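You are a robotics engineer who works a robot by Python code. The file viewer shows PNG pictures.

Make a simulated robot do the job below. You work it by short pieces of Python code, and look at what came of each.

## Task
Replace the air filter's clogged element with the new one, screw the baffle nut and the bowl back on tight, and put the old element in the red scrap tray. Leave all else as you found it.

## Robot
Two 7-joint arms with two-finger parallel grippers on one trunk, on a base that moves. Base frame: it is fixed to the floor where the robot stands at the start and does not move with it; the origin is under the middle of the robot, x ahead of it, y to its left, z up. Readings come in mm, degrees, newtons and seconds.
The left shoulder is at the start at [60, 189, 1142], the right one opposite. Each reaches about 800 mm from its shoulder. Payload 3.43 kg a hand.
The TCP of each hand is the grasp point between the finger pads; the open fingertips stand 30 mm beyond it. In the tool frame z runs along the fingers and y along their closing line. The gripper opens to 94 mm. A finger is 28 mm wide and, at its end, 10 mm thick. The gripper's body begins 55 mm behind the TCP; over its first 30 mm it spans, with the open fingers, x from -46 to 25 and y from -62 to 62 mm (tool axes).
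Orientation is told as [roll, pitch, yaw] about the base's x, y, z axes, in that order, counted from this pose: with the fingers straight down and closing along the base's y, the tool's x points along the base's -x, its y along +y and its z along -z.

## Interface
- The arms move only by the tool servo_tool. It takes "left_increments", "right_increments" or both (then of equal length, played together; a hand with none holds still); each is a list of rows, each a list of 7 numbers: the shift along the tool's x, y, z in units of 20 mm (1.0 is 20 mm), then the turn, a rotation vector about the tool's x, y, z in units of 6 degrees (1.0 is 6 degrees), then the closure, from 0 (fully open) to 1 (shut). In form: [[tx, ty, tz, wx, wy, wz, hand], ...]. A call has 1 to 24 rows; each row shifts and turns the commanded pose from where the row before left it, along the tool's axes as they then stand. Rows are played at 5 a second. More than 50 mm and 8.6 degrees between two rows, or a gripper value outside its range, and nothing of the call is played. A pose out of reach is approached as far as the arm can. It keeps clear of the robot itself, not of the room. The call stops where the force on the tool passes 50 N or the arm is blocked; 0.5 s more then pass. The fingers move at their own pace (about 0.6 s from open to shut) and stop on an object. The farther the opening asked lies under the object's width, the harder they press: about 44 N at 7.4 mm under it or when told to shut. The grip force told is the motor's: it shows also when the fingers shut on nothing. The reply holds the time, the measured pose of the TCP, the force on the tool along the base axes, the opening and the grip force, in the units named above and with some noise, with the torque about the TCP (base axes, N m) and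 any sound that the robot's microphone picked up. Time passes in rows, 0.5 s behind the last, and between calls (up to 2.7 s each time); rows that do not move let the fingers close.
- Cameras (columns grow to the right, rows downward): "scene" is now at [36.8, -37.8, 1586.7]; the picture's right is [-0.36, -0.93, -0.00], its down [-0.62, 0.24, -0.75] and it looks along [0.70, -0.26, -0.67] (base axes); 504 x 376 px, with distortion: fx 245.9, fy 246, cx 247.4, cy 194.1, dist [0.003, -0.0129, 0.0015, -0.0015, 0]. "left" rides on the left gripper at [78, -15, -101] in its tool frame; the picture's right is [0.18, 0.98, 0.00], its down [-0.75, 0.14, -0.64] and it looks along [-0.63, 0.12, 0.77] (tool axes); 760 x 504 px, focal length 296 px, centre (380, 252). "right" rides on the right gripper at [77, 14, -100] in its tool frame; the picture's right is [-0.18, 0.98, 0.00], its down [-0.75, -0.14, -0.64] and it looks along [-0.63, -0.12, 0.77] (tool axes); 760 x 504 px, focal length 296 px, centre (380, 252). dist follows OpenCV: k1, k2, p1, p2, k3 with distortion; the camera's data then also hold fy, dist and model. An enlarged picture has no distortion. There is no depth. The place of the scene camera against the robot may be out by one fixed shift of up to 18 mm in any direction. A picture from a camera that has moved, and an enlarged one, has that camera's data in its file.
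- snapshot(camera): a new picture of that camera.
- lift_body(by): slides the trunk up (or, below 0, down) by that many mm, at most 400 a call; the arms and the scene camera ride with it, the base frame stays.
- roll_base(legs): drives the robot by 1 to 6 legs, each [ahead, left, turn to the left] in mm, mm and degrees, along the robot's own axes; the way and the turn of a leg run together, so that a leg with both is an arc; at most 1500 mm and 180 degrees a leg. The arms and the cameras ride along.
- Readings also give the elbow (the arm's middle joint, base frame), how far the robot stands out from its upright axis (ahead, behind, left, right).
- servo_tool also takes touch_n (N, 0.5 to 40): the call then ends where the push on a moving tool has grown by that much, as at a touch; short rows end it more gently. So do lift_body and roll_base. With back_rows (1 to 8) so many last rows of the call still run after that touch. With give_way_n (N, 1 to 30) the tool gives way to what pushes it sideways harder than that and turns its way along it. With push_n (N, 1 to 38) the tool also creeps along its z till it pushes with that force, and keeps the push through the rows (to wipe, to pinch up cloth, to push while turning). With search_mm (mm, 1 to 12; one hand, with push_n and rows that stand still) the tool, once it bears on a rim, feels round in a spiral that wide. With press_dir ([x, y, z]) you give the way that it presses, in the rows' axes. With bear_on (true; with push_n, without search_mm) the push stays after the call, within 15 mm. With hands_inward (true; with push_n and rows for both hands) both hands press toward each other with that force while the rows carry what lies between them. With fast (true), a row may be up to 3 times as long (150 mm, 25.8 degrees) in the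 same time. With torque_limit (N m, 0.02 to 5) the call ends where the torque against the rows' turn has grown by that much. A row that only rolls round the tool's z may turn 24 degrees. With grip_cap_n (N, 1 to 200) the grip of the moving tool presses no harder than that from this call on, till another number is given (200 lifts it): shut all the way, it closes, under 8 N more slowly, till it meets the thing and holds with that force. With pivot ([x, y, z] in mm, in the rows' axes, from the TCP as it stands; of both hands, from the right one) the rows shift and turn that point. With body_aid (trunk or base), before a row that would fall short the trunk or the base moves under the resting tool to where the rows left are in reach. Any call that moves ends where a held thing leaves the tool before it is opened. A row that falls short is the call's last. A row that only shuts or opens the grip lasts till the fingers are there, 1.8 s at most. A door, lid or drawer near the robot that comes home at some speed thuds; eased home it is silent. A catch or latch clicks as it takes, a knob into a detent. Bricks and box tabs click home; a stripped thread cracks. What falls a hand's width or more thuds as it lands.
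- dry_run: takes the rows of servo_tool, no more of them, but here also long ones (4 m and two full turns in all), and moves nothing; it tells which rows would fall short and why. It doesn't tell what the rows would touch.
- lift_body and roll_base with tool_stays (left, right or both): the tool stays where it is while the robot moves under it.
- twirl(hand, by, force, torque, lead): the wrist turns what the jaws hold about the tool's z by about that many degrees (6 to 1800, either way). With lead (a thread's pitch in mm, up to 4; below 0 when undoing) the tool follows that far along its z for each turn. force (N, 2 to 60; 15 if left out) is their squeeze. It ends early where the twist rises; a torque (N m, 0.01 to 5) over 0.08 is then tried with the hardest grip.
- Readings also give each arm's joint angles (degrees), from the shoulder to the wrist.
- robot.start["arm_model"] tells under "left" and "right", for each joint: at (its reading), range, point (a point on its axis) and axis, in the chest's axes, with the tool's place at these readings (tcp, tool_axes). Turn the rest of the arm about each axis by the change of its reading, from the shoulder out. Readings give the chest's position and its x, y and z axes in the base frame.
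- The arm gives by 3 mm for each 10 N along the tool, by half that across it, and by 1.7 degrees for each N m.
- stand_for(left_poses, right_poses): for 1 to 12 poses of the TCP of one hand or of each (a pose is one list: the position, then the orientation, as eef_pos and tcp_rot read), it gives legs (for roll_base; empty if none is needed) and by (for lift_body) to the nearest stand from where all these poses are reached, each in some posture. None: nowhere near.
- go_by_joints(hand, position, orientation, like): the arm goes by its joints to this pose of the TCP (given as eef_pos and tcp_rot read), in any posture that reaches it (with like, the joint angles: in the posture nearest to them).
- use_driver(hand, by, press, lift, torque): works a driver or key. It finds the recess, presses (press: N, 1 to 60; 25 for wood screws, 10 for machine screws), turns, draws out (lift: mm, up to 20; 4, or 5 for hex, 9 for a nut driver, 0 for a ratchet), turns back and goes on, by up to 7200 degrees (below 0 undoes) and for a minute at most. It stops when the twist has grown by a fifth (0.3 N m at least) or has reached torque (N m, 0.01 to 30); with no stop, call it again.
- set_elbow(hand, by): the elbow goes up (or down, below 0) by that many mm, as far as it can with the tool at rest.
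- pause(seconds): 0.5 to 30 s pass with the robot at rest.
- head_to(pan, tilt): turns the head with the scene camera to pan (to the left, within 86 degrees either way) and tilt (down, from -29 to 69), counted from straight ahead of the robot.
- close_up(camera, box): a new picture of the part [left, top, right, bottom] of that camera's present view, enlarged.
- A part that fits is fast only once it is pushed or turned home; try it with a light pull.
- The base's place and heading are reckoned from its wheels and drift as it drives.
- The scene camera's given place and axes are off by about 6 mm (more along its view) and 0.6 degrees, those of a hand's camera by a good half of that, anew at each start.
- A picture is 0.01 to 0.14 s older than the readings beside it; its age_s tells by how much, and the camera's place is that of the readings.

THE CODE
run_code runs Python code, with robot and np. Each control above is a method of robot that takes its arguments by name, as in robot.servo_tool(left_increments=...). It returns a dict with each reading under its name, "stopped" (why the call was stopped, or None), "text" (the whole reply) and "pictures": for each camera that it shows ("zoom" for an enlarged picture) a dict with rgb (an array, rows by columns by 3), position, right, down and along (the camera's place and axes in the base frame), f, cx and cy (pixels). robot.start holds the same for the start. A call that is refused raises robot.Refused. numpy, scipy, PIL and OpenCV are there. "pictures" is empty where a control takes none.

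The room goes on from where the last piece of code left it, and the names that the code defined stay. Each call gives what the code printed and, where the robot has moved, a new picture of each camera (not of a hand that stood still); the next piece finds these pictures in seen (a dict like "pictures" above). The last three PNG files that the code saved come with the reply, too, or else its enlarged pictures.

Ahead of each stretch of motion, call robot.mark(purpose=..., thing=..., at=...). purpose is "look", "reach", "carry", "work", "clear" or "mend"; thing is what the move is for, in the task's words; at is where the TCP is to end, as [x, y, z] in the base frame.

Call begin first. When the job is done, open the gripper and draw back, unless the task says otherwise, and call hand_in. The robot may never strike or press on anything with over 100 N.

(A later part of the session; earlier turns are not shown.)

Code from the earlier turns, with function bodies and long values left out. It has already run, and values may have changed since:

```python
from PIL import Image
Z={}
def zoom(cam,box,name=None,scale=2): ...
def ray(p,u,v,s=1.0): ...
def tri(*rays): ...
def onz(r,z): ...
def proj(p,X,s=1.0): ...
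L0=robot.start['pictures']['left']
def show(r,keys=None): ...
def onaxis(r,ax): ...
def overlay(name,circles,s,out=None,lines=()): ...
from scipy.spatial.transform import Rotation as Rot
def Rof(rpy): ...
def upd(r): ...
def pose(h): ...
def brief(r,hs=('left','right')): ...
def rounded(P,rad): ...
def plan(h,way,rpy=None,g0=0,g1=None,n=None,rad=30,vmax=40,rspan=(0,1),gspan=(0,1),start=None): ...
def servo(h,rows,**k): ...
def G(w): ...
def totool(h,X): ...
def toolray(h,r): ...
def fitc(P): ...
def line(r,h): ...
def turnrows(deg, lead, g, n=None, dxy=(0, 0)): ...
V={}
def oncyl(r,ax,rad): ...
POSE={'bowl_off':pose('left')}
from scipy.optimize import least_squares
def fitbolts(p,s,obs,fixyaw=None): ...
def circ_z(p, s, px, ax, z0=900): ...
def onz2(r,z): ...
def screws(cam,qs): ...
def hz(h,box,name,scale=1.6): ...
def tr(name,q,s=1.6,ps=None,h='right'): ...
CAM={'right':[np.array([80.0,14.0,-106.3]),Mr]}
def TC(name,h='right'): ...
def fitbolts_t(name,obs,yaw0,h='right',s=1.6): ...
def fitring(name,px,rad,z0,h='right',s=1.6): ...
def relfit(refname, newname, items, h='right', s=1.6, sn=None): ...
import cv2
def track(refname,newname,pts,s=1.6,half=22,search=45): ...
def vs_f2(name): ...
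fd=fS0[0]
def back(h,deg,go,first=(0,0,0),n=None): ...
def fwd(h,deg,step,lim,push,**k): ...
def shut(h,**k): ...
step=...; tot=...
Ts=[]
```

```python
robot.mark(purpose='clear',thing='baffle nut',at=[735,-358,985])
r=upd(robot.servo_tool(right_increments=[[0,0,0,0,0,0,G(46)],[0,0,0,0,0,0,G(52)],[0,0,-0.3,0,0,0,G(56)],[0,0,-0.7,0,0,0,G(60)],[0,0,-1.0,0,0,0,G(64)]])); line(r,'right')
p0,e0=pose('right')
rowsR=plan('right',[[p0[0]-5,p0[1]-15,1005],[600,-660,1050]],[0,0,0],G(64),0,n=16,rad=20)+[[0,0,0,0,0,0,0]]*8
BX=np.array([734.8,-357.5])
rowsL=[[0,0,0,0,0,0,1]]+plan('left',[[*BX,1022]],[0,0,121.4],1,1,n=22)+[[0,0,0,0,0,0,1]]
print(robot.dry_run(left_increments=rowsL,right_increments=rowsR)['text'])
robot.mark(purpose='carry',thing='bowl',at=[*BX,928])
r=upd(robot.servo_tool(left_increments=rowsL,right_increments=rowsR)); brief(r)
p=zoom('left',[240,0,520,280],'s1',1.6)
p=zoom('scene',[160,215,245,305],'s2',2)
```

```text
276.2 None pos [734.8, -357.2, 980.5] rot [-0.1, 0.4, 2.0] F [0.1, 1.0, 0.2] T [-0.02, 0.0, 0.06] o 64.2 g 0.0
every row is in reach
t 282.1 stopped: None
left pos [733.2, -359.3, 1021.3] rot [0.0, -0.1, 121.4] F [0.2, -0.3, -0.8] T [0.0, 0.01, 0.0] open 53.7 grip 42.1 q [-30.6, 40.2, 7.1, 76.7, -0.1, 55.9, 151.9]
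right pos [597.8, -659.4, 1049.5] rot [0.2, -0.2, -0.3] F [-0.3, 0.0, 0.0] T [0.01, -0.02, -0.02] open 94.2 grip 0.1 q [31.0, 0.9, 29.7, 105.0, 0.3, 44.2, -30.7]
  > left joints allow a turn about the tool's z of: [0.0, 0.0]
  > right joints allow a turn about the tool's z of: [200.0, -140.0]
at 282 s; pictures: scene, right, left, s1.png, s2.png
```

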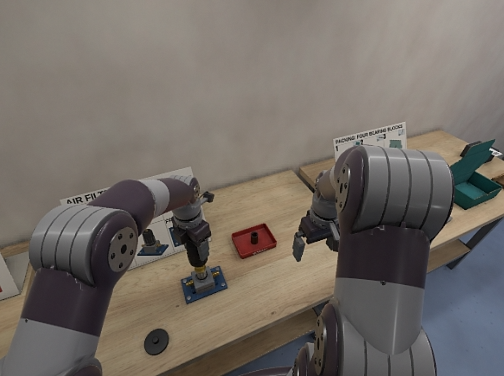

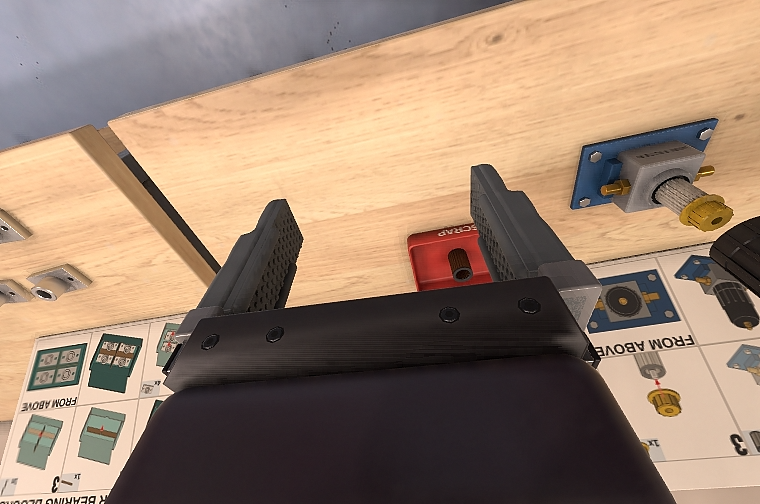

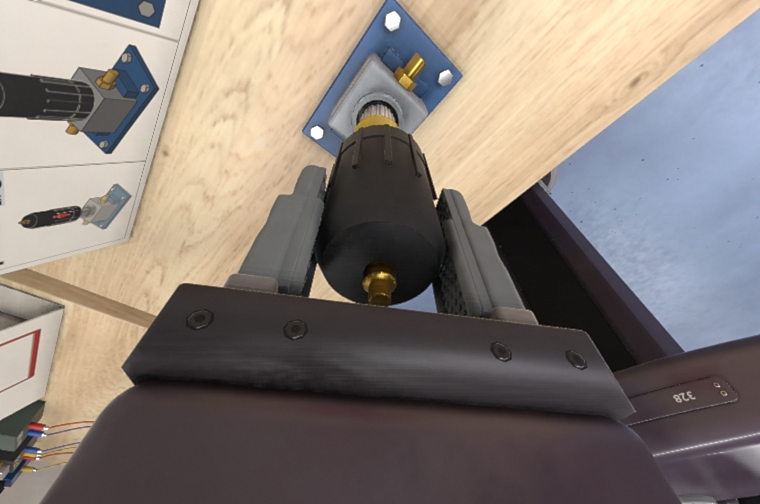

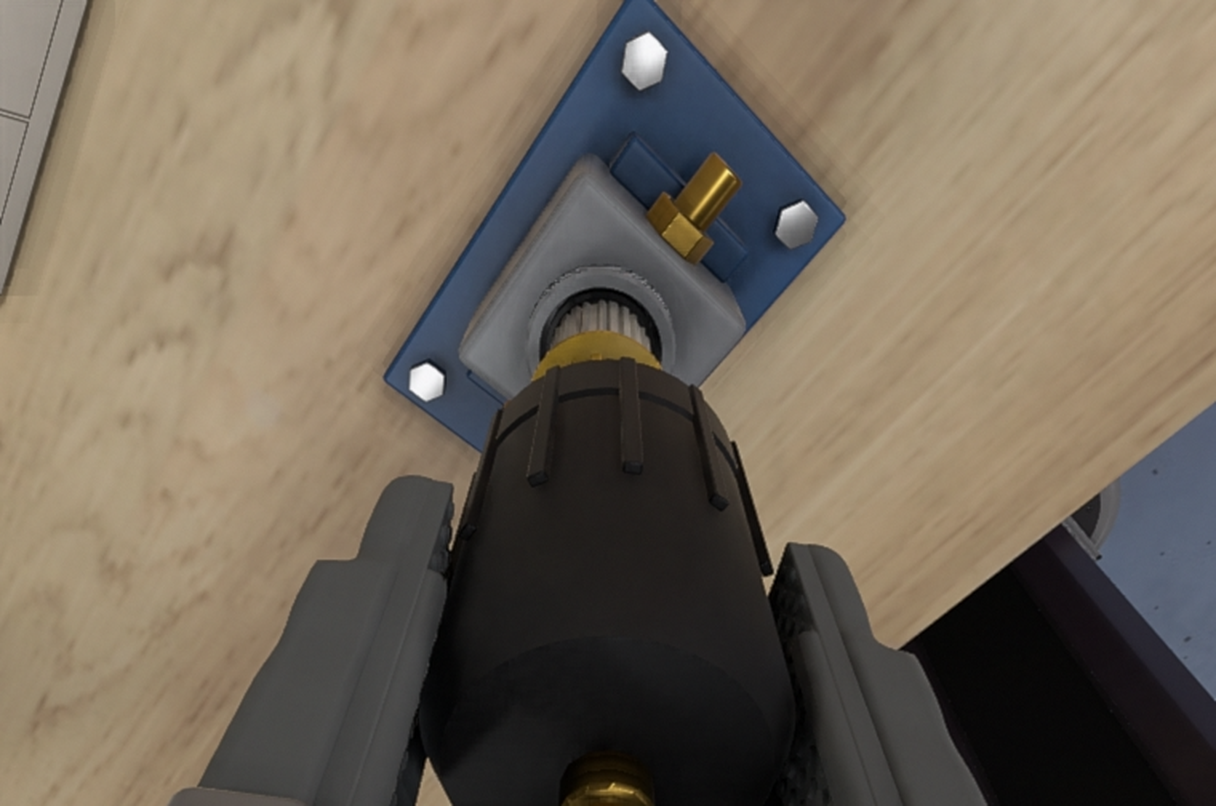

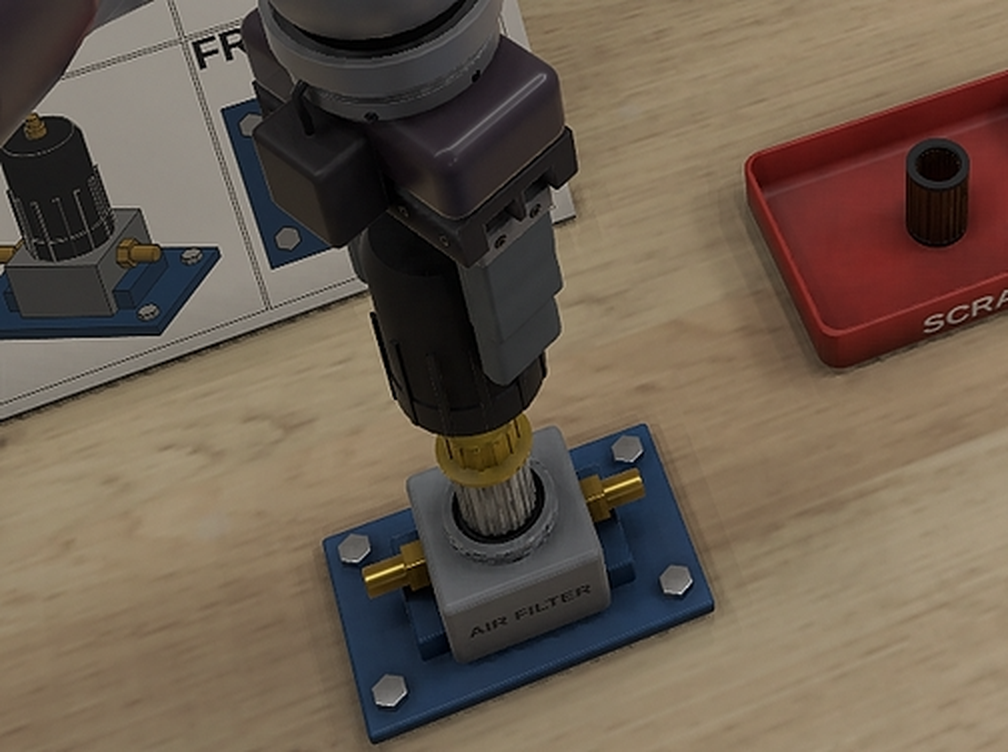

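```python
Ms=[]
for p,e in [(Z['b1'],[-0.1,-0.3,-0.1]),(V['bowl_off_z'],POSE['bowl_off'][1]),(Z['s1'],pose('left')[1]),(L0,[0.1,0.1,0.1])]:
    Ms.append(Rof(e).T@np.c_[p['right'],p['down'],p['along']])
CAM['left']=[np.array([75.8,-14.8,-98.3]),Rot.from_matrix(np.array(Ms)).mean().as_matrix()]
Z['boff']=V['bowl_off_z']; Z['b131']=V['bowl131']
Image.fromarray(Z['boff']['rgb']).resize((1216,806),Image.LANCZOS).save('boff.png')
def blob(p,u,v,rad=14,thr=0.6):
    a=p['rgb'].astype(float); u0,v0=int(u)-rad,max(0,int(v)-rad); w=a[v0:int(v)+rad+1,u0:int(u)+rad+1]
    g=w[...,0]; m=(g>g.min()+thr*(np.percentile(g,97)-g.min())); yy,xx=np.nonzero(m); return (u0+xx.mean(),v0+yy.mean())
print('s1',fitbolts_t('s1',{'BR':(644,62),'FR':(797,226),'BL':(426,382)},119,'left'))
print('off',fitbolts_t('boff',{'BR':(416,54),'FR':(542,188),'BL':(237,307)},119,'left',1.0))
print('131',fitbolts_t('b131',{'BR':(420.5,34.5),'FR':(476,124),'BL':(291,162)},129,'left',1.0))
print('b1',fitbolts_t('b1',{'FL':(885,200),'FR':(360,119),'BL':(804,450)},-2,'left'))
print('collar',fitc([onz2(ray(TC('s1','left'),*q,1.6),161.5) for q in [(541,345),(558,304),(601,288),(645,304),(662,347)]]))
# the bowl in the grip
bz=[(503,405),(555,368),(615,358),(680,378),(708,402)]
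print('bowl rim',fitc([onz2(ray(TC('s1','left'),*q,1.6),74) for q in bz]))
p=hz('right',[640,160,760,280],'s3',1.4)
```

```text
s1 (array([  0.53,  -3.29, 209.57, 119.23]), array([ 0.3, -0.4, -0.5,  0.2,  0.2,  0.3]))
off (array([  0.14,  -1.4 , 121.53, 119.27]), array([ 0.4, -0.7, -0.8,  0.4,  0.4,  0.5]))
131 (array([  1.57,  -1.29, 110.2 , 128.86]), array([ 0.1,  0. , -0. , -0.1, -0. ,  0. ]))
b1 (array([  1.05,  -0.67, 108.06,  -2.7 ]), array([-0.2, -0.2,  0.1, -0. ,  0.1,  0.3]))
collar (array([ 0.48, -2.86]), 17.68, array([-0.05,  0.24, -0.42,  0.31, -0.1 ]))
bowl rim (array([-2.71, -0.46]), 28.39, array([ 0.02, -0.04, -0.  ,  0.06, -0.04]))
at 282 s; pictures: boff.png, s3.png
```

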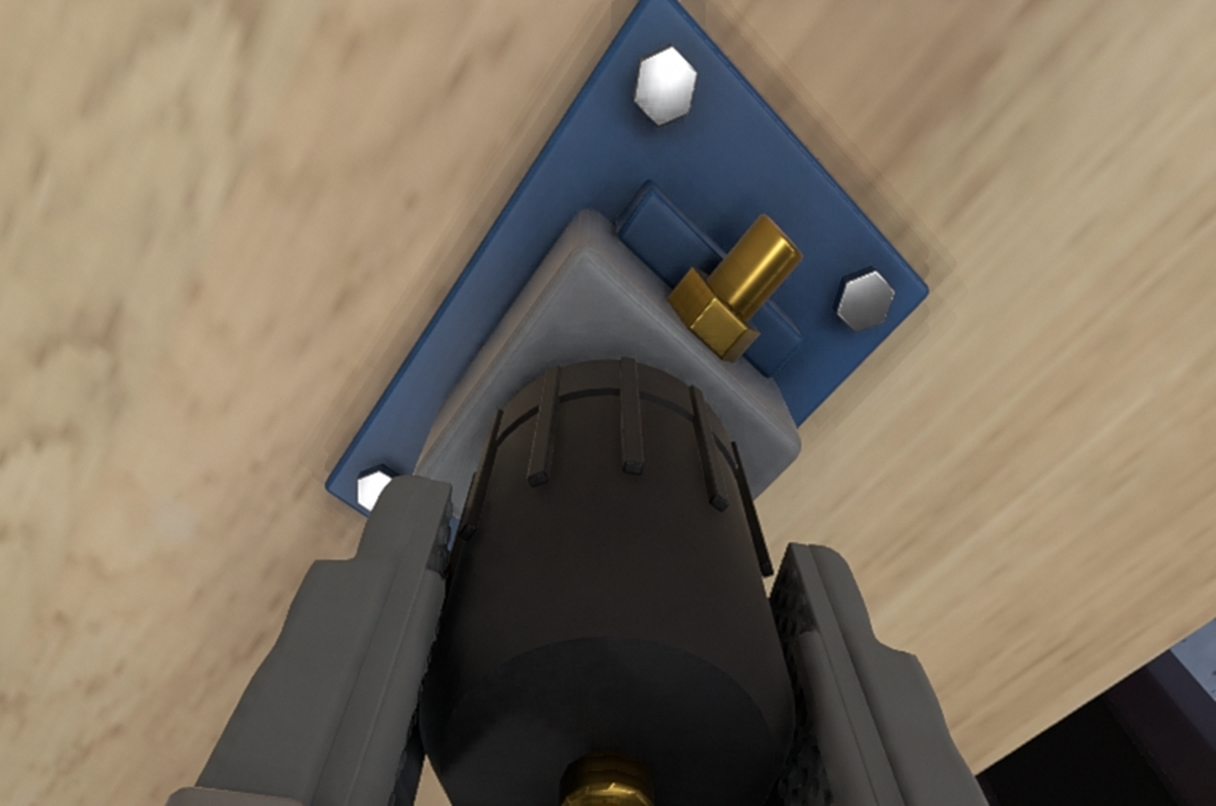

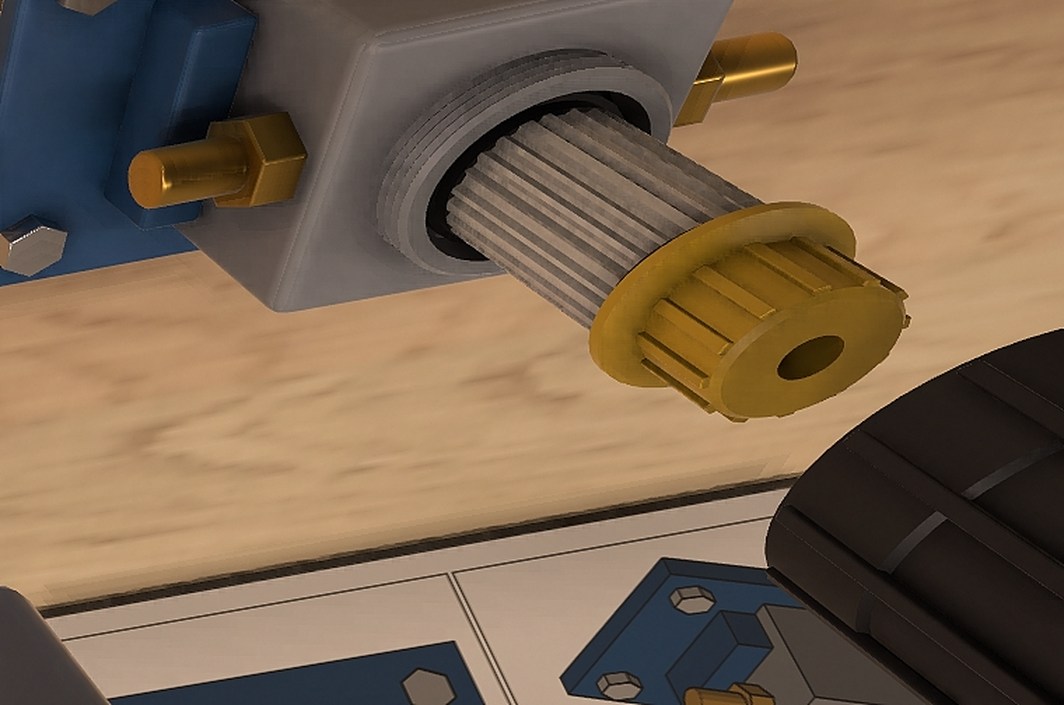

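```python
rows=[[-0.8/20/4,-1.8/20/4,0.25,0,0,0,1]]*4+[[0,0,0.25,0,0,0,1]]*12+[[0,0,0.15,0,0,0,1]]
r=servo('left',rows,touch_n=5)
p=zoom('left',[240,0,520,280],'t1',1.6)
REFB=[((665,87),121.5),((865,301),121.5),((928,291),127.5),((327,487),127.5),((586,250),84.5),((783,235),101.5),((800,440),84.5)]
def vs_off(name):
    t=track('boff',name,[a for a,z in REFB],half=30,search=50)
    print([x[1] for x in t]); print(relfit('boff',name,[(a,z,x[0]) for (a,z),x in zip(REFB,t)],h='left'))
vs_off('t1')
```

```text
t 286.5 stopped: None
left pos [735.5, -356.6, 938.9] rot [0.0, -0.1, 121.4] F [-0.2, -0.1, -1.2] T [0.01, -0.01, 0.0] open 53.7 grip 42.4 q [-30.2, 47.2, 10.7, 77.1, 0.0, 45.1, 151.5]
  > left joints allow a turn about the tool's z of: [320.0, -20.0]
[0.99, 0.98, 1.0, 0.99, 0.98, 0.99, 0.98]
(array([ 2.15,  0.8 ,  5.58, -0.02]), array([-0.1,  0. , -0.1,  0.2, -0.2,  0.4, -0.4,  1.1,  0.4, -0.9,  0.3,
        1. ,  0. , -1.4]))
at 287 s; pictures: scene, left, t1.png
```

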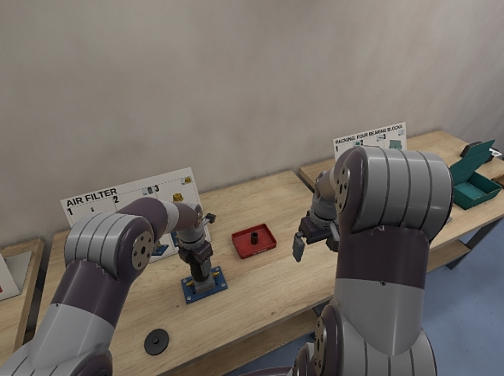

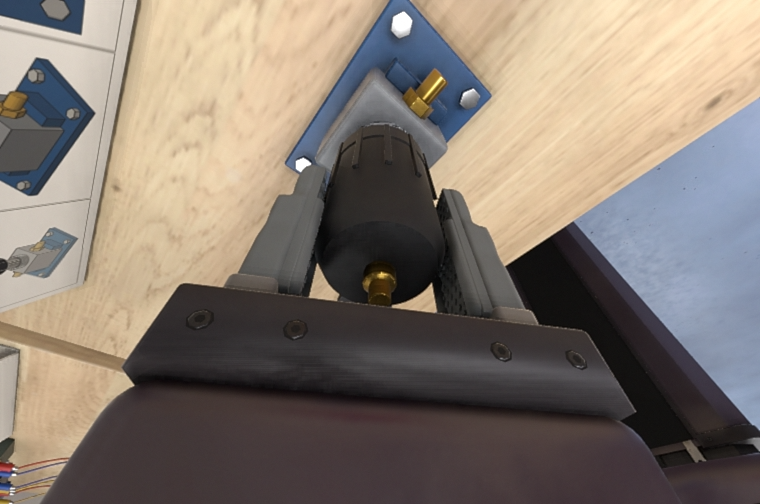

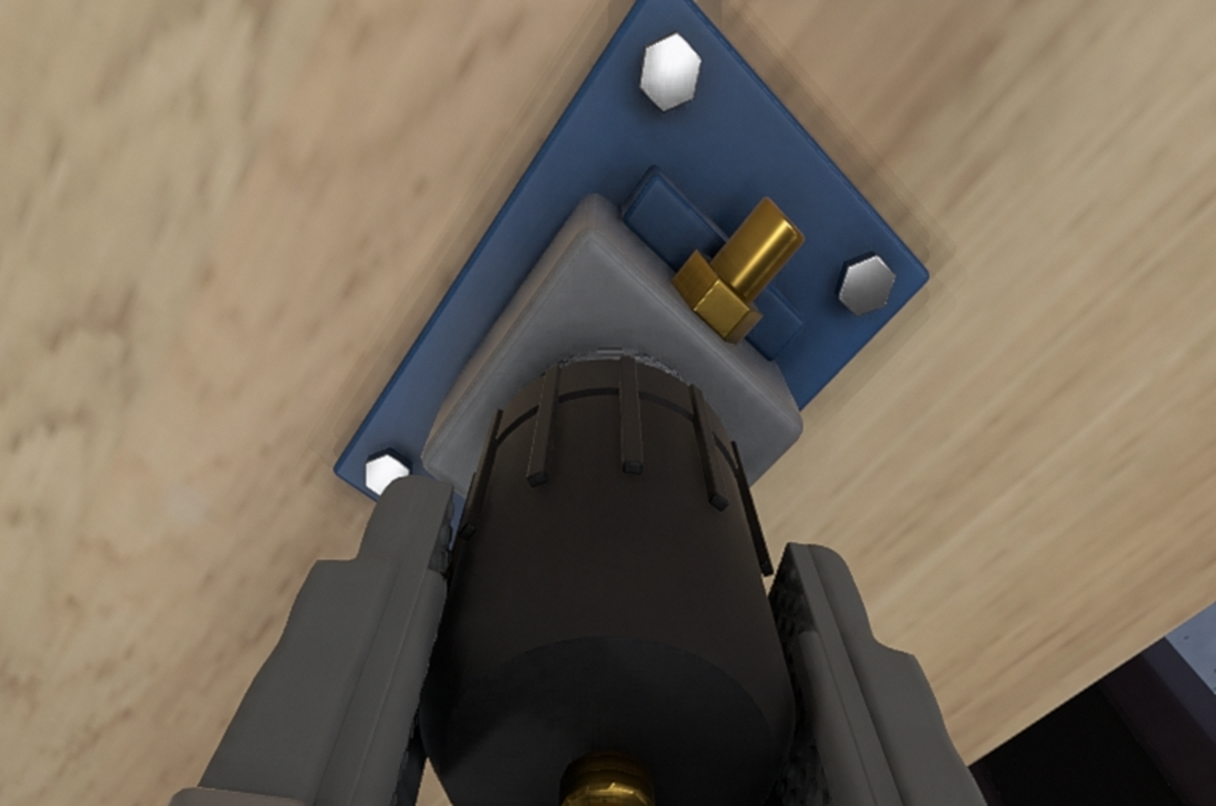

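```python
rows=[[1.0/20,0.35/20,0.04,0,0,0,1]]*2+[[0,0,0.08,0,0,0,1]]*9
r=servo('left',rows,touch_n=4)
p=zoom('left',[240,0,520,280],'t2',1.6); vs_off('t2')
```

```text
t 288.9 stopped: stopped in row 10 (left hand): the force on the tool changed by as much as was asked; the commanded pose now lies on the row's line, as far along as the tool got
left pos [735.4, -359.4, 927.2] rot [-0.1, -0.2, 121.4] F [-0.6, 1.8, -0.5] T [0.05, 0.01, 0.0] open 53.7 grip 41.6 q [-30.5, 48.7, 11.0, 76.1, -0.2, 44.3, 151.8]
  > left joints allow a turn about the tool's z of: [320.0, -20.0]
  > stopped in row 10 (left hand): the force on the tool changed by as much as was asked; the commanded pose now lies on the row's line, as far along as the tool got
[0.97, 0.97, 1.0, 0.99, 0.99, 0.99, 0.98]
(array([ 0.61,  0.65, -5.4 ,  0.03]), array([-0.1,  0.3, -0.5,  0.2, -0.8, -0.2, -0.7,  0.2,  0.9,  0.4,  0.1,
       -1.2,  0.8,  0.3]))
at 289 s; pictures: scene, left, t2.png
```

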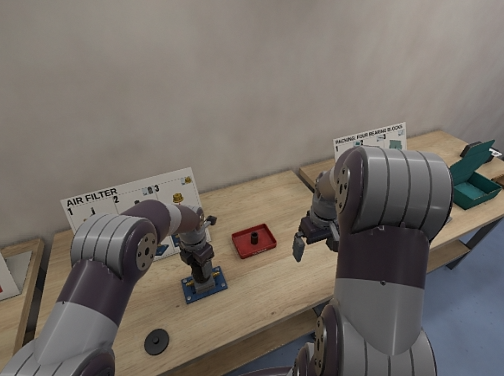

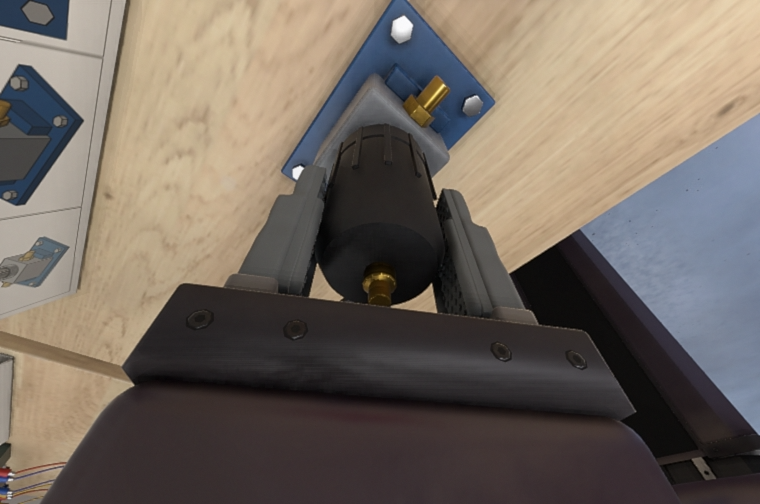

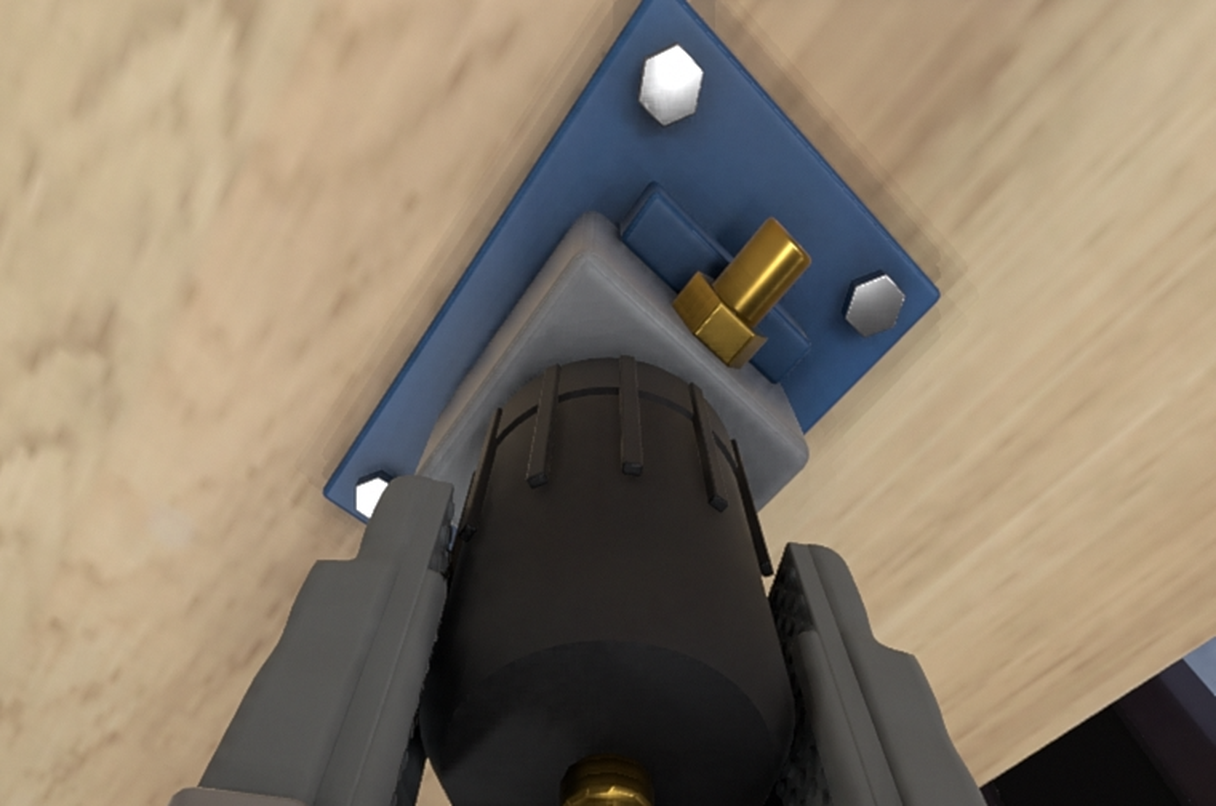

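```python
robot.mark(purpose='work',thing='bowl',at=[*BX,920])
r=fwd('left',312,20,0.15,4)
p=zoom('left',[240,0,520,280],'t3',1.6)
p=hz('right',[610,140,750,240],'t4',1.4)
```

```text
292.6 None pos [736.9, -356.7, 924.7] rot [-0.1, 0.0, 169.7] F [-2.6, 5.9, 2.4] T [0.0, -0.01, 0.05] o 53.7 g 41.8
at 293 s; pictures: scene, left, t3.png, t4.png
```

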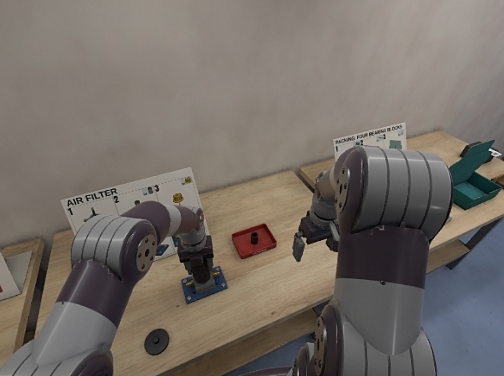

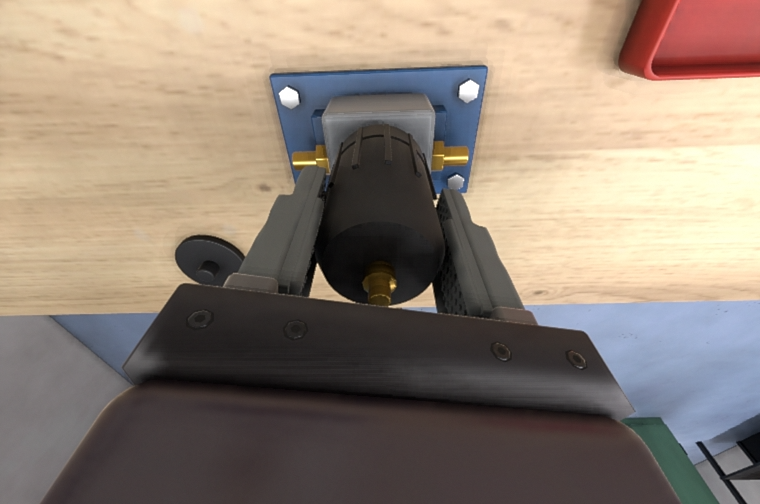

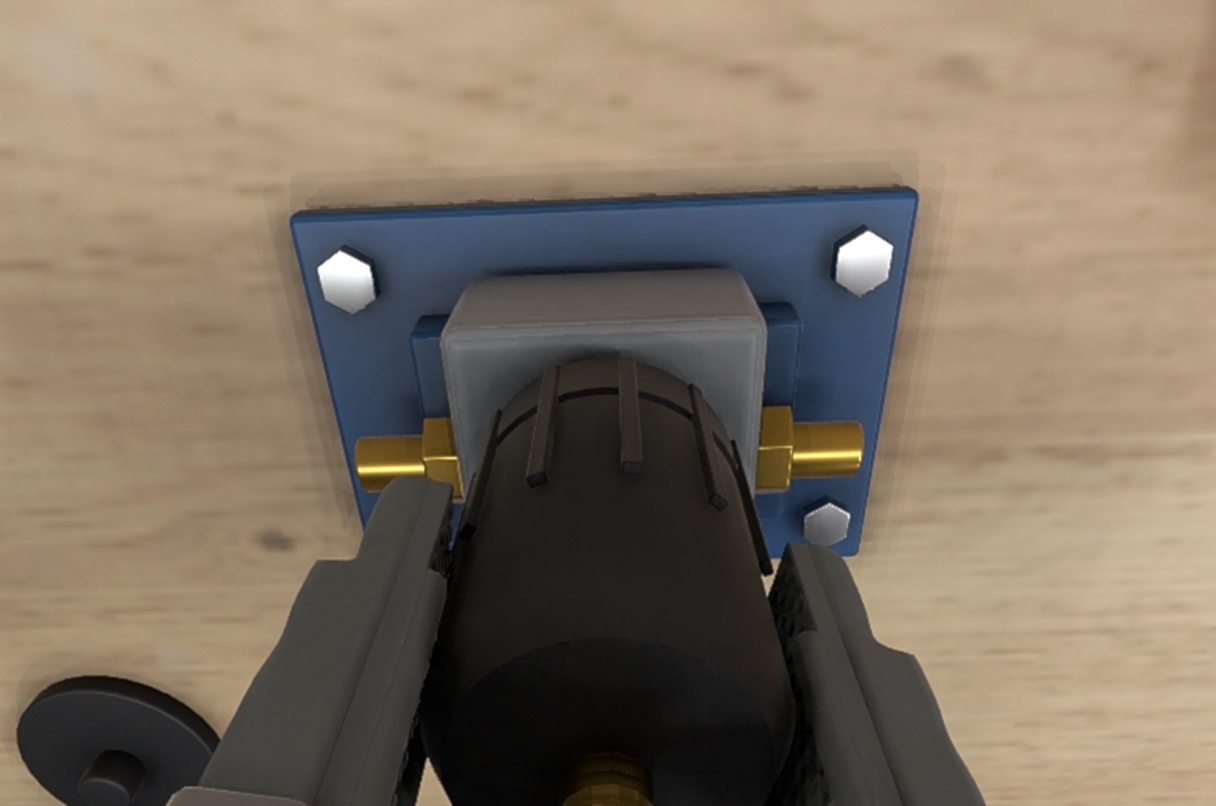

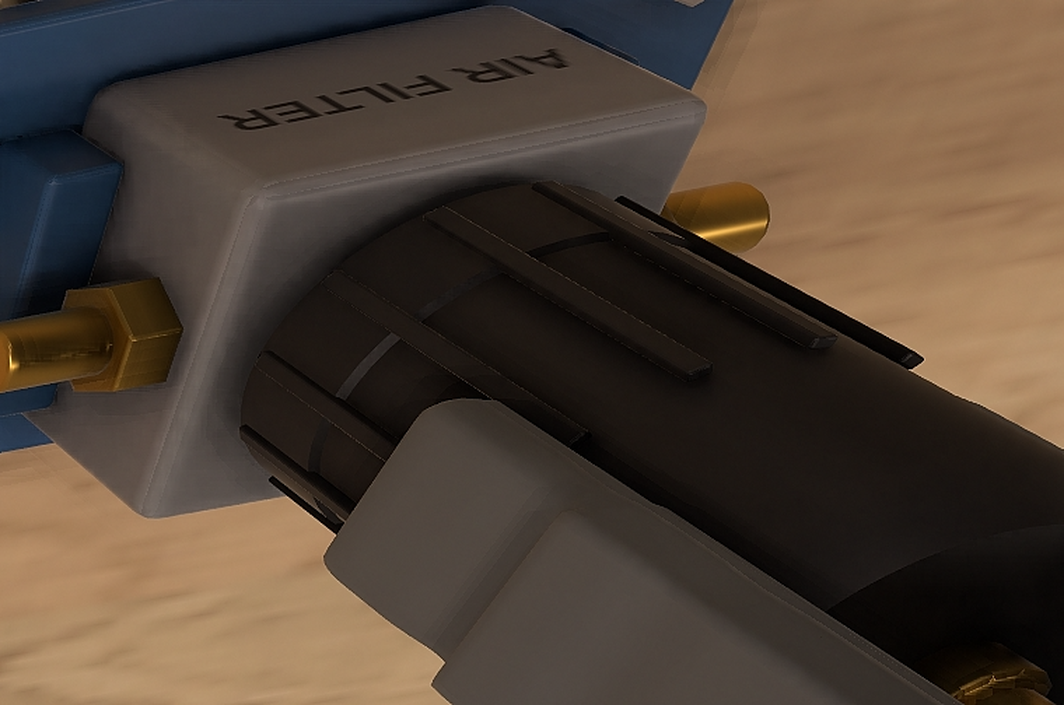

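```python
r=back('left',312,G(67),first=(-0.55,-0.8,-0.7)); r=shut('left'); r=fwd('left',312,22,0.15,2)
if r['stopped'] is None:
    r=back('left',312,G(67),first=(0,0,-0.4)); r=shut('left'); r=fwd('left',312,22,0.15,2)
p=hz('right',[610,140,750,240],'t5',1.4)
```

```text
296.1 None pos [735.6, -357.4, 923.1] rot [0.0, -0.4, 121.7] F [0.5, 0.0, -0.4] T [0.03, 0.01, 0.01] o 66.7 g 0.1
297.1 None pos [735.6, -357.9, 923.9] rot [-0.1, -0.4, 121.6] F [0.4, 2.5, 0.2] T [-0.04, -0.01, 0.0] o 53.8 g 44.0
300.6 None pos [735.4, -358.4, 922.3] rot [0.1, 0.0, 169.4] F [0.0, 2.5, 2.0] T [-0.05, -0.06, 0.04] o 53.8 g 43.5
305.0 None pos [735.8, -358.1, 922.7] rot [0.1, -0.2, 121.9] F [0.1, -0.1, -0.4] T [0.01, -0.03, 0.02] o 66.6 g 0.0
305.7 None pos [735.5, -358.0, 922.6] rot [0.0, -0.2, 121.7] F [-1.3, -1.7, 0.4] T [-0.03, -0.07, 0.0] o 52.7 g 44.3
309.2 None pos [735.8, -357.2, 920.9] rot [-0.2, 0.2, 169.8] F [-1.3, 4.4, 2.9] T [-0.04, -0.01, 0.03] o 52.6 g 43.3
at 309 s; pictures: scene, left, t5.png
```

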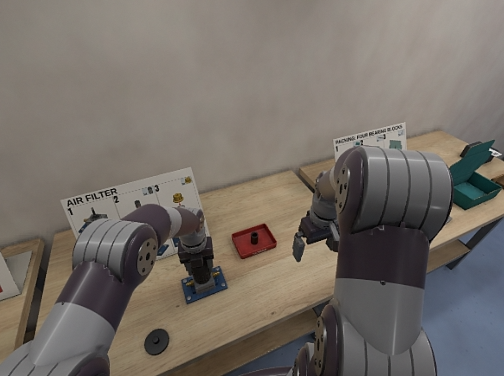

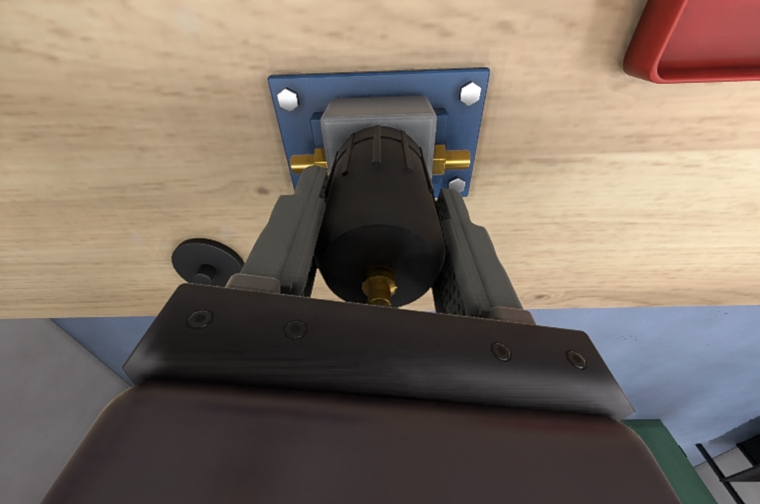

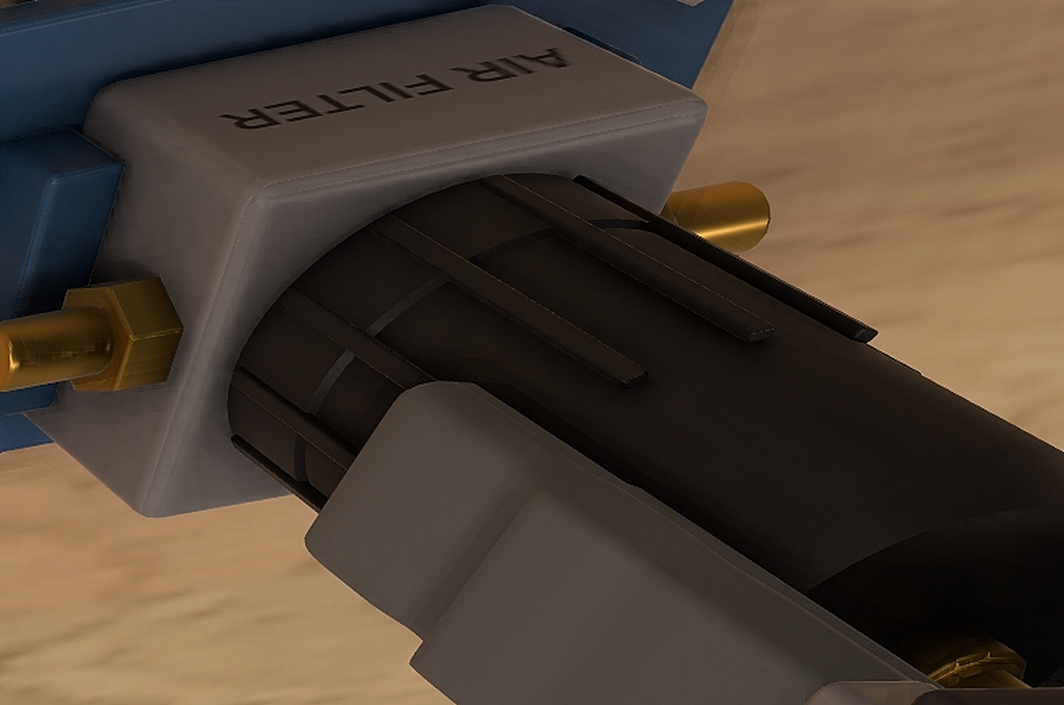

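```python
r=back('left',320,G(67),first=(-0.3,-0.4,-0.8)); r=shut('left')
y0=r['left_tcp_rot'][2]
r=fwd('left',264,12,0.22,2)
def turned(r): return (y0-r['left_tcp_rot'][2])%360
print('turned',turned(r))
Ts=[]
while turned(r)<316:
    r=upd(robot.servo_tool(left_increments=[[0,0,0.001,0,0,1.0,1]])); print(round(turned(r)),end=' '); line(r,'left')
    Ts.append(r['left_ft_torque'][2])
    if Ts[-1]>=0.53 or r['stopped']: break
p=hz('right',[610,140,750,240],'t6',1.4)
```

```text
313.1 None pos [735.6, -357.3, 921.0] rot [0.2, 0.0, 129.8] F [0.0, 0.0, -0.2] T [0.03, 0.01, 0.0] o 66.7 g 0.0
314.1 None pos [735.4, -357.6, 921.0] rot [0.2, 0.0, 129.8] F [0.9, 1.3, -0.2] T [0.04, 0.17, 0.04] o 53.7 g 44.3
317.2 stopped in row 13 (left hand): the torque grew by the amount asked; the commanded pose is now the measured one pos [734.5, -356.1, 920.0] rot [0.1, 0.0, -9.7] F [-2.0, -0.6, -1.0] T [-0.08, -0.06, -0.33] o 53.7 g 43.7
  > stopped in row 13 (left hand): the torque grew by the amount asked; the commanded pose is now the measured one
turned 139.5
144 317.8 None pos [734.5, -356.1, 920.0] rot [0.2, -0.1, -14.1] F [-1.4, 1.2, 0.2] T [-0.03, -0.07, 0.38] o 53.7 g 43.7
149 318.4 None pos [734.5, -356.0, 919.9] rot [0.2, 0.0, -19.6] F [-3.4, 2.1, 1.1] T [-0.1, -0.05, 0.71] o 53.7 g 43.7
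at 318 s; pictures: scene, left, t6.png
```

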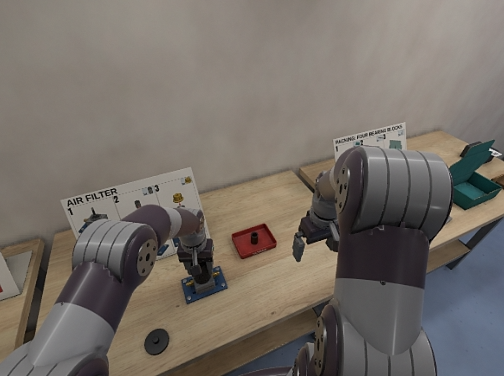

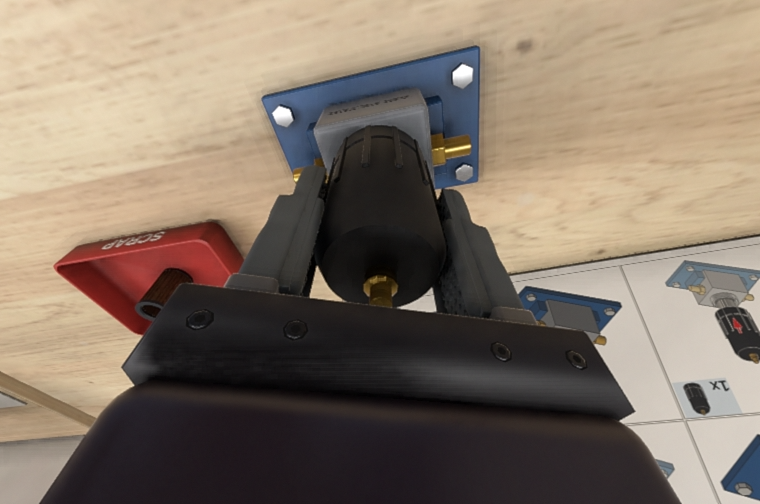

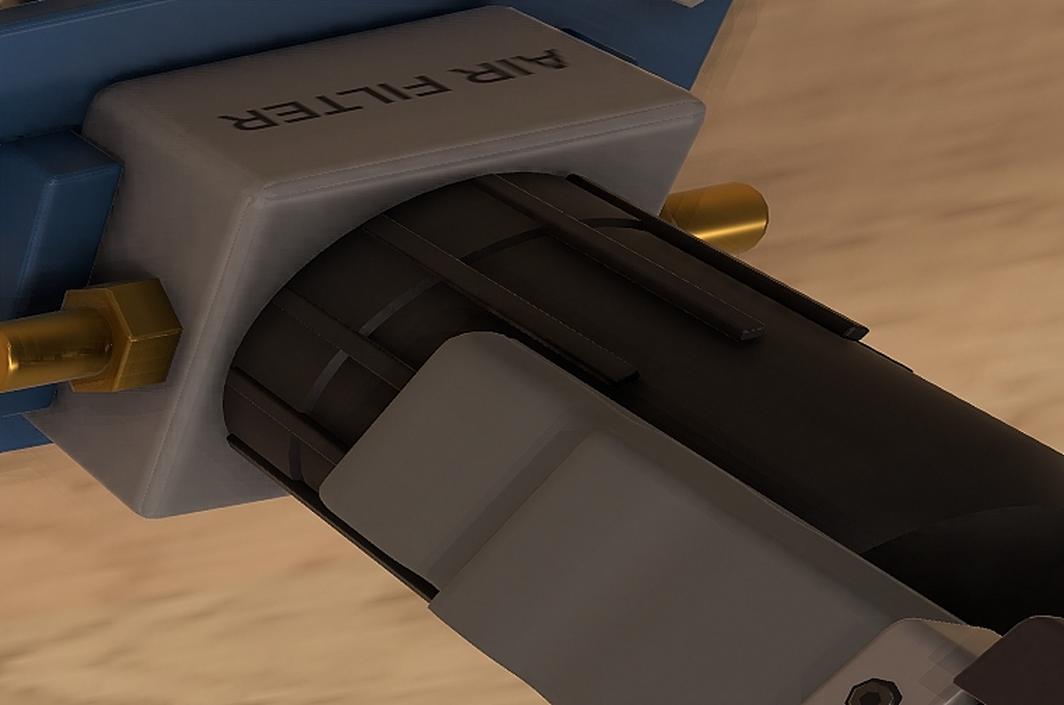

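```python
def darkc(name,u,v,rad,thr):
    a=np.array(Image.open(name+'.png').convert('RGB')).astype(float)
    w=a[v-rad:v+rad+1,u-rad:u+rad+1,0]; yy,xx=np.mgrid[-rad:rad+1,-rad:rad+1]
    ring=np.median(w[(np.hypot(xx,yy)>rad-2)&(np.hypot(xx,yy)<=rad)])
    m=(w<thr*ring)&(np.hypot(xx,yy)<=rad)
    cs,_=cv2.findContours(m.astype(np.uint8),cv2.RETR_EXTERNAL,cv2.CHAIN_APPROX_NONE); c=max(cs,key=len)
    (cx,cy),ax,_=cv2.fitEllipse(c); return (u-rad+cx,v-rad+cy),np.round(ax,1)
base=[(373,747),(922,535),(305,475),(828,283)]
hi=[((482,592),37),((772,482),37),((410,345),37),((345,540),20),((840,350),20)]
for nm,(u,v) in [('q3',(538,200)),('r2',(538,201))]:
    t=track('d1',nm,base+[a for a,z in hi],half=35,search=40)
    X=[onz2(ray(Z['d1'],*a,2.4),fd[2]+z) for a,z in [(b,0) for b in base]+hi]
    pn=Z[nm]
    def res(x):
        Rm=Rot.from_rotvec(np.radians(x[3:6])).as_matrix(); q=dict(pn); q['position']=pn['position']+x[:3]
        for k in ('right','down','along'): q[k]=Rm@pn[k]
        res.q=q
        return np.r_[np.concatenate([np.array(proj(q,P,2.4))-b[0] for P,b in zip(X,t)]),x[:3]*0.3,x[3:]*2]
    f=least_squares(res,np.zeros(6)); res(f.x)
    h0,a0=darkc('d1',543,223,30,0.75); h1_,a1=darkc(nm,u,v,28,0.75)
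    z0=tri(ray(Z['d1'],*h0,2.4),(np.array([fd[0],fd[1],0.]),np.array([0,0,1.])))
    P0=onz2(ray(Z['d1'],*h0,2.4),fd[2]+108.5)
    o,d=ray(res.q,*h1_,2.4); s=np.linalg.lstsq(np.c_[d,[0,0,-1]],P0-o,rcond=None)[0]
    print(nm,'rms',np.round(np.std(f.fun[:18]),2),np.round(h0,1),a0,np.round(h1_,1),a1,'nut above as-found by',round(s[1],2))
# bowl: rib ends against the head's corner, then and now
for nm,cor,ribs in [('b3',(486,286),[(665,452),(737,403),(814,374)]),('t6',(257,195),[(628,378),(751,333)])]:
    c=onz2(ray(Z[nm],*cor,1.4),847.5); ax=c[:2]+np.array([28.3,31.5])
    print(nm,[oncyl(ray(Z[nm],*q,1.4),ax,27.5) for q in ribs])
```

```text
q3 rms 12.14 [542.6 223.2] [38.3 46.8] [537.5 199.4] [38.4 47.3] nut above as-found by 4.53
r2 rms 0.6 [542.6 223.2] [38.3 46.8] [537.8 201.1] [38.8 46.7] nut above as-found by 0.28
b3 [(array([ 721.3, -385.4,  899.4]), -117.0), (array([ 711. , -376.3,  899.7]), -145.8), (array([ 706.4, -364.2,  899.9]), -173.1)]
t6 [(array([ 713.8, -371.4,  900.5]), -145.3), (array([ 709.1, -358.7,  900.9]), -173.6)]
at 318 s; pictures: none, as the robot has not moved
```

```python
def gray(n,ch=None):
    a=np.array(Image.open(n+'.png').convert('RGB')).astype(np.float32); return a.mean(2) if ch is None else a@np.array(ch,np.float32)
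def shift_bolts(ref,nm,pts):
    t=track(ref,nm,pts,half=35,search=12); return np.mean([np.array(x[0])-p for x,p in zip(t,pts)],0),np.std([np.array(x[0])-p for x,p in zip(t,pts)],0)
B3=[(367,729),(298,457),(825,265),(476,576),(766,465),(405,328)]
print('h1->m2 base',shift_bolts('h1','m2',B3))
from scipy.ndimage import map_coordinates
def edge(img,p,d,L=10):
    d=np.array(d,float);d/=np.linalg.norm(d);n=np.array([-d[1],d[0]]);s=np.arange(-L,L+.01,0.25)
    pr=np.mean([map_coordinates(img,[p[1]+s*d[1]+k*n[1],p[0]+s*d[0]+k*n[0]],order=1) for k in range(-5,6)],0)
    g=np.abs(np.gradient(pr)); i=g.argmax(); w=g[max(0,i-8):i+9]**2; return float((s[max(0,i-8):i+9]*w).sum()/w.sum())
for nm in ('h1','m2'):
    im=gray(nm); print(nm,'element top edge',[round(edge(im,p,d),2) for p,d in [((555,189),(0,1)),((520,198),(.5,1)),((590,195),(-.5,1))]])
for nm in ('o3','p2','q3','q4','r2'):
    sh,sd=shift_bolts('h1',nm,B3); im=gray(nm,[1,1,-2])
    es=[edge(im,np.array(p)+sh,d,12) for p,d in [((590,322),(.45,1)),((605,313),(.65,1)),((575,328),(.25,1))]]
    try: hc=darkc(nm,537,{'o3':190,'q3':199,'r2':201}[nm],28,0.75)[0]-sh
    except KeyError: hc=None
    print(nm,np.round(sh,2),np.round(sd,2),'flange edge',np.round(es,2),'hole',None if hc is None else np.round(hc,2))
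```

```text
h1->m2 base (array([-0.02556356, -0.1726532 ]), array([0.07590355, 0.07324958]))
h1 element top edge [0.09, 0.44, 0.02]
m2 element top edge [-0.32, 0.41, -0.33]
o3 [1.7  1.42] [0.37 1.54] flange edge [-9.04 -9.16 -8.71] hole [534.59 188.87]
p2 [4.25 0.88] [0.47 2.78] flange edge [-6.23 -6.34 -5.41] hole None
q3 [1.31 2.12] [1.07 4.44] flange edge [-2.02 -1.96 -0.55] hole [536.23 197.32]
q4 [1.73 2.46] [0.54 3.33] flange edge [ 0.34 -1.13  0.62] hole None
r2 [0.92 1.  ] [0.06 0.77] flange edge [1.22 0.45 2.21] hole [536.89 200.08]
at 318 s; pictures: none, as the robot has not moved
```

```python
B4=[(367,729),(298,457),(825,265),(476,576),(335,515),(430,660)]
for nm in ('o3','p2','q3','q4','r2'):
    t=track('h1',nm,B4,half=35,search=12); D=np.array([np.array(x[0])-p for x,p in zip(t,B4)]); sh=np.median(D,0)
    im=gray(nm,[1,1,-2])
    es=[edge(im,np.array(p)+sh,d,16) for p,d in [((590,322),(.45,1)),((605,313),(.65,1)),((575,328),(.25,1))]]
    try: hc=darkc(nm,537,{'o3':190,'q3':199,'r2':201}[nm],28,0.75)[0]-sh
    except KeyError: hc=None
    print(nm,np.round(sh,2),np.round(D.std(0),2),'flange',np.round(es,2),round(np.mean(es),2),'hole',None if hc is None else np.round(hc,2))
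# as found, carried into the same picture by the bolts, the head's top and the fittings
pts_=[(373,747),(305,475),(828,283),(482,592),(410,345),(345,540),(772,482)]
zs=[0,0,0,37,37,20,37]
t=track('d1','h1',pts_,half=30,search=30)
D=np.array([np.array(x[0])-p for x,p in zip(t,pts_)]); print(np.round(D,2),[x[1] for x in t])
print(Z['d1']['position'],Z['h1']['position'],Z['r2']['position'])
for z in (0,37,90,108.5):
    X=np.array([fd[0],fd[1],fd[2]+z]); q=dict(Z['d1']); q['position']=q['position']+[0,0,3.0]
    print(z,np.round(np.array(proj(q,X,2.4))-proj(Z['d1'],X,2.4),2))
im=gray('d1',[1,1,-2]); print('as found flange',np.round([edge(im,np.array(p)-np.median(D,0),d,16) for p,d in [((590,322),(.45,1)),((605,313),(.65,1)),((575,328),(.25,1))]],2),'hole',np.array(darkc('d1',543,223,30,0.75)[0])+np.median(D,0))
```

```text
o3 [1.49 0.23] [0.25 0.56] flange [-7.86 -8.12 -7.5 ] -7.83 hole [534.8  190.05]
p2 [ 4.18 -0.5 ] [0.28 0.25] flange [-5.14 -5.11 -4.12] -4.79 hole None
q3 [ 0.7  -0.21] [0.19 0.35] flange [0.42 0.45 1.92] 0.93 hole [536.83 199.65]
q4 [1.53 0.31] [0.22 0.75] flange [1.87 0.96 2.82] 1.88 hole None
r2 [0.95 0.39] [0.15 0.42] flange [1.72 1.07 2.73] 1.84 hole [536.87 200.69]
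[[ -6.69 -17.76]
 [ -6.76 -18.53]
 [ -3.29 -19.02]
 [ -6.21 -19.23]
 [ -6.35 -19.67]
 [ -7.09 -19.1 ]
 [ -4.09 -20.27]] [0.97, 0.97, 0.97, 0.99, 0.98, 1.0, 0.98]
[ 291.1 -336.6 1597.4] [ 291.2 -336.7 1589.6] [ 291.6 -336.5 1589.6]
0 [1.63 7.19]
37 [1.74 7.63]
90 [1.9  8.34]
108.5 [1.96 8.61]
as found flange [3.65 2.65 5.62] hole [536.21221733 204.07154083]
at 318 s; pictures: none, as the robot has not moved
```

```python
robot.mark(purpose='clear',thing='bowl',at=[610,-130,1040])
p0,e0=pose('left')
rows=[[0,0,0,0,0,0,G(72)],[0,0,0,0,0,0,G(84)]]
rows+=plan('left',[[p0[0],p0[1],1012],[610,-130,1040]],[0,0,0],G(84),0,n=19,rad=22,rspan=(0.35,1),gspan=(0,0.3))
print(robot.dry_run(left_increments=rows)['text'])
r=servo('left',rows)
p=zoom('scene',[168,250,238,308],'u1',2)
p=zoom('scene',[130,205,290,365],'u2',2)
p=hz('right',[570,110,760,270],'u3',1.4)
```

```text
every row is in reach
t 324.0 stopped: None
left pos [614.3, -127.6, 1038.5] rot [0.0, 0.1, -1.3] F [-0.2, 0.3, 0.1] T [-0.01, 0.02, 0.02] open 93.6 grip 0.1 q [-3.1, -1.5, 29.7, 112.1, 0.1, 39.7, 1.5]
  > left joints allow a turn about the tool's z of: [170.0, -170.0]
at 324 s; pictures: scene, left, u1.png, u2.png, u3.png
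```

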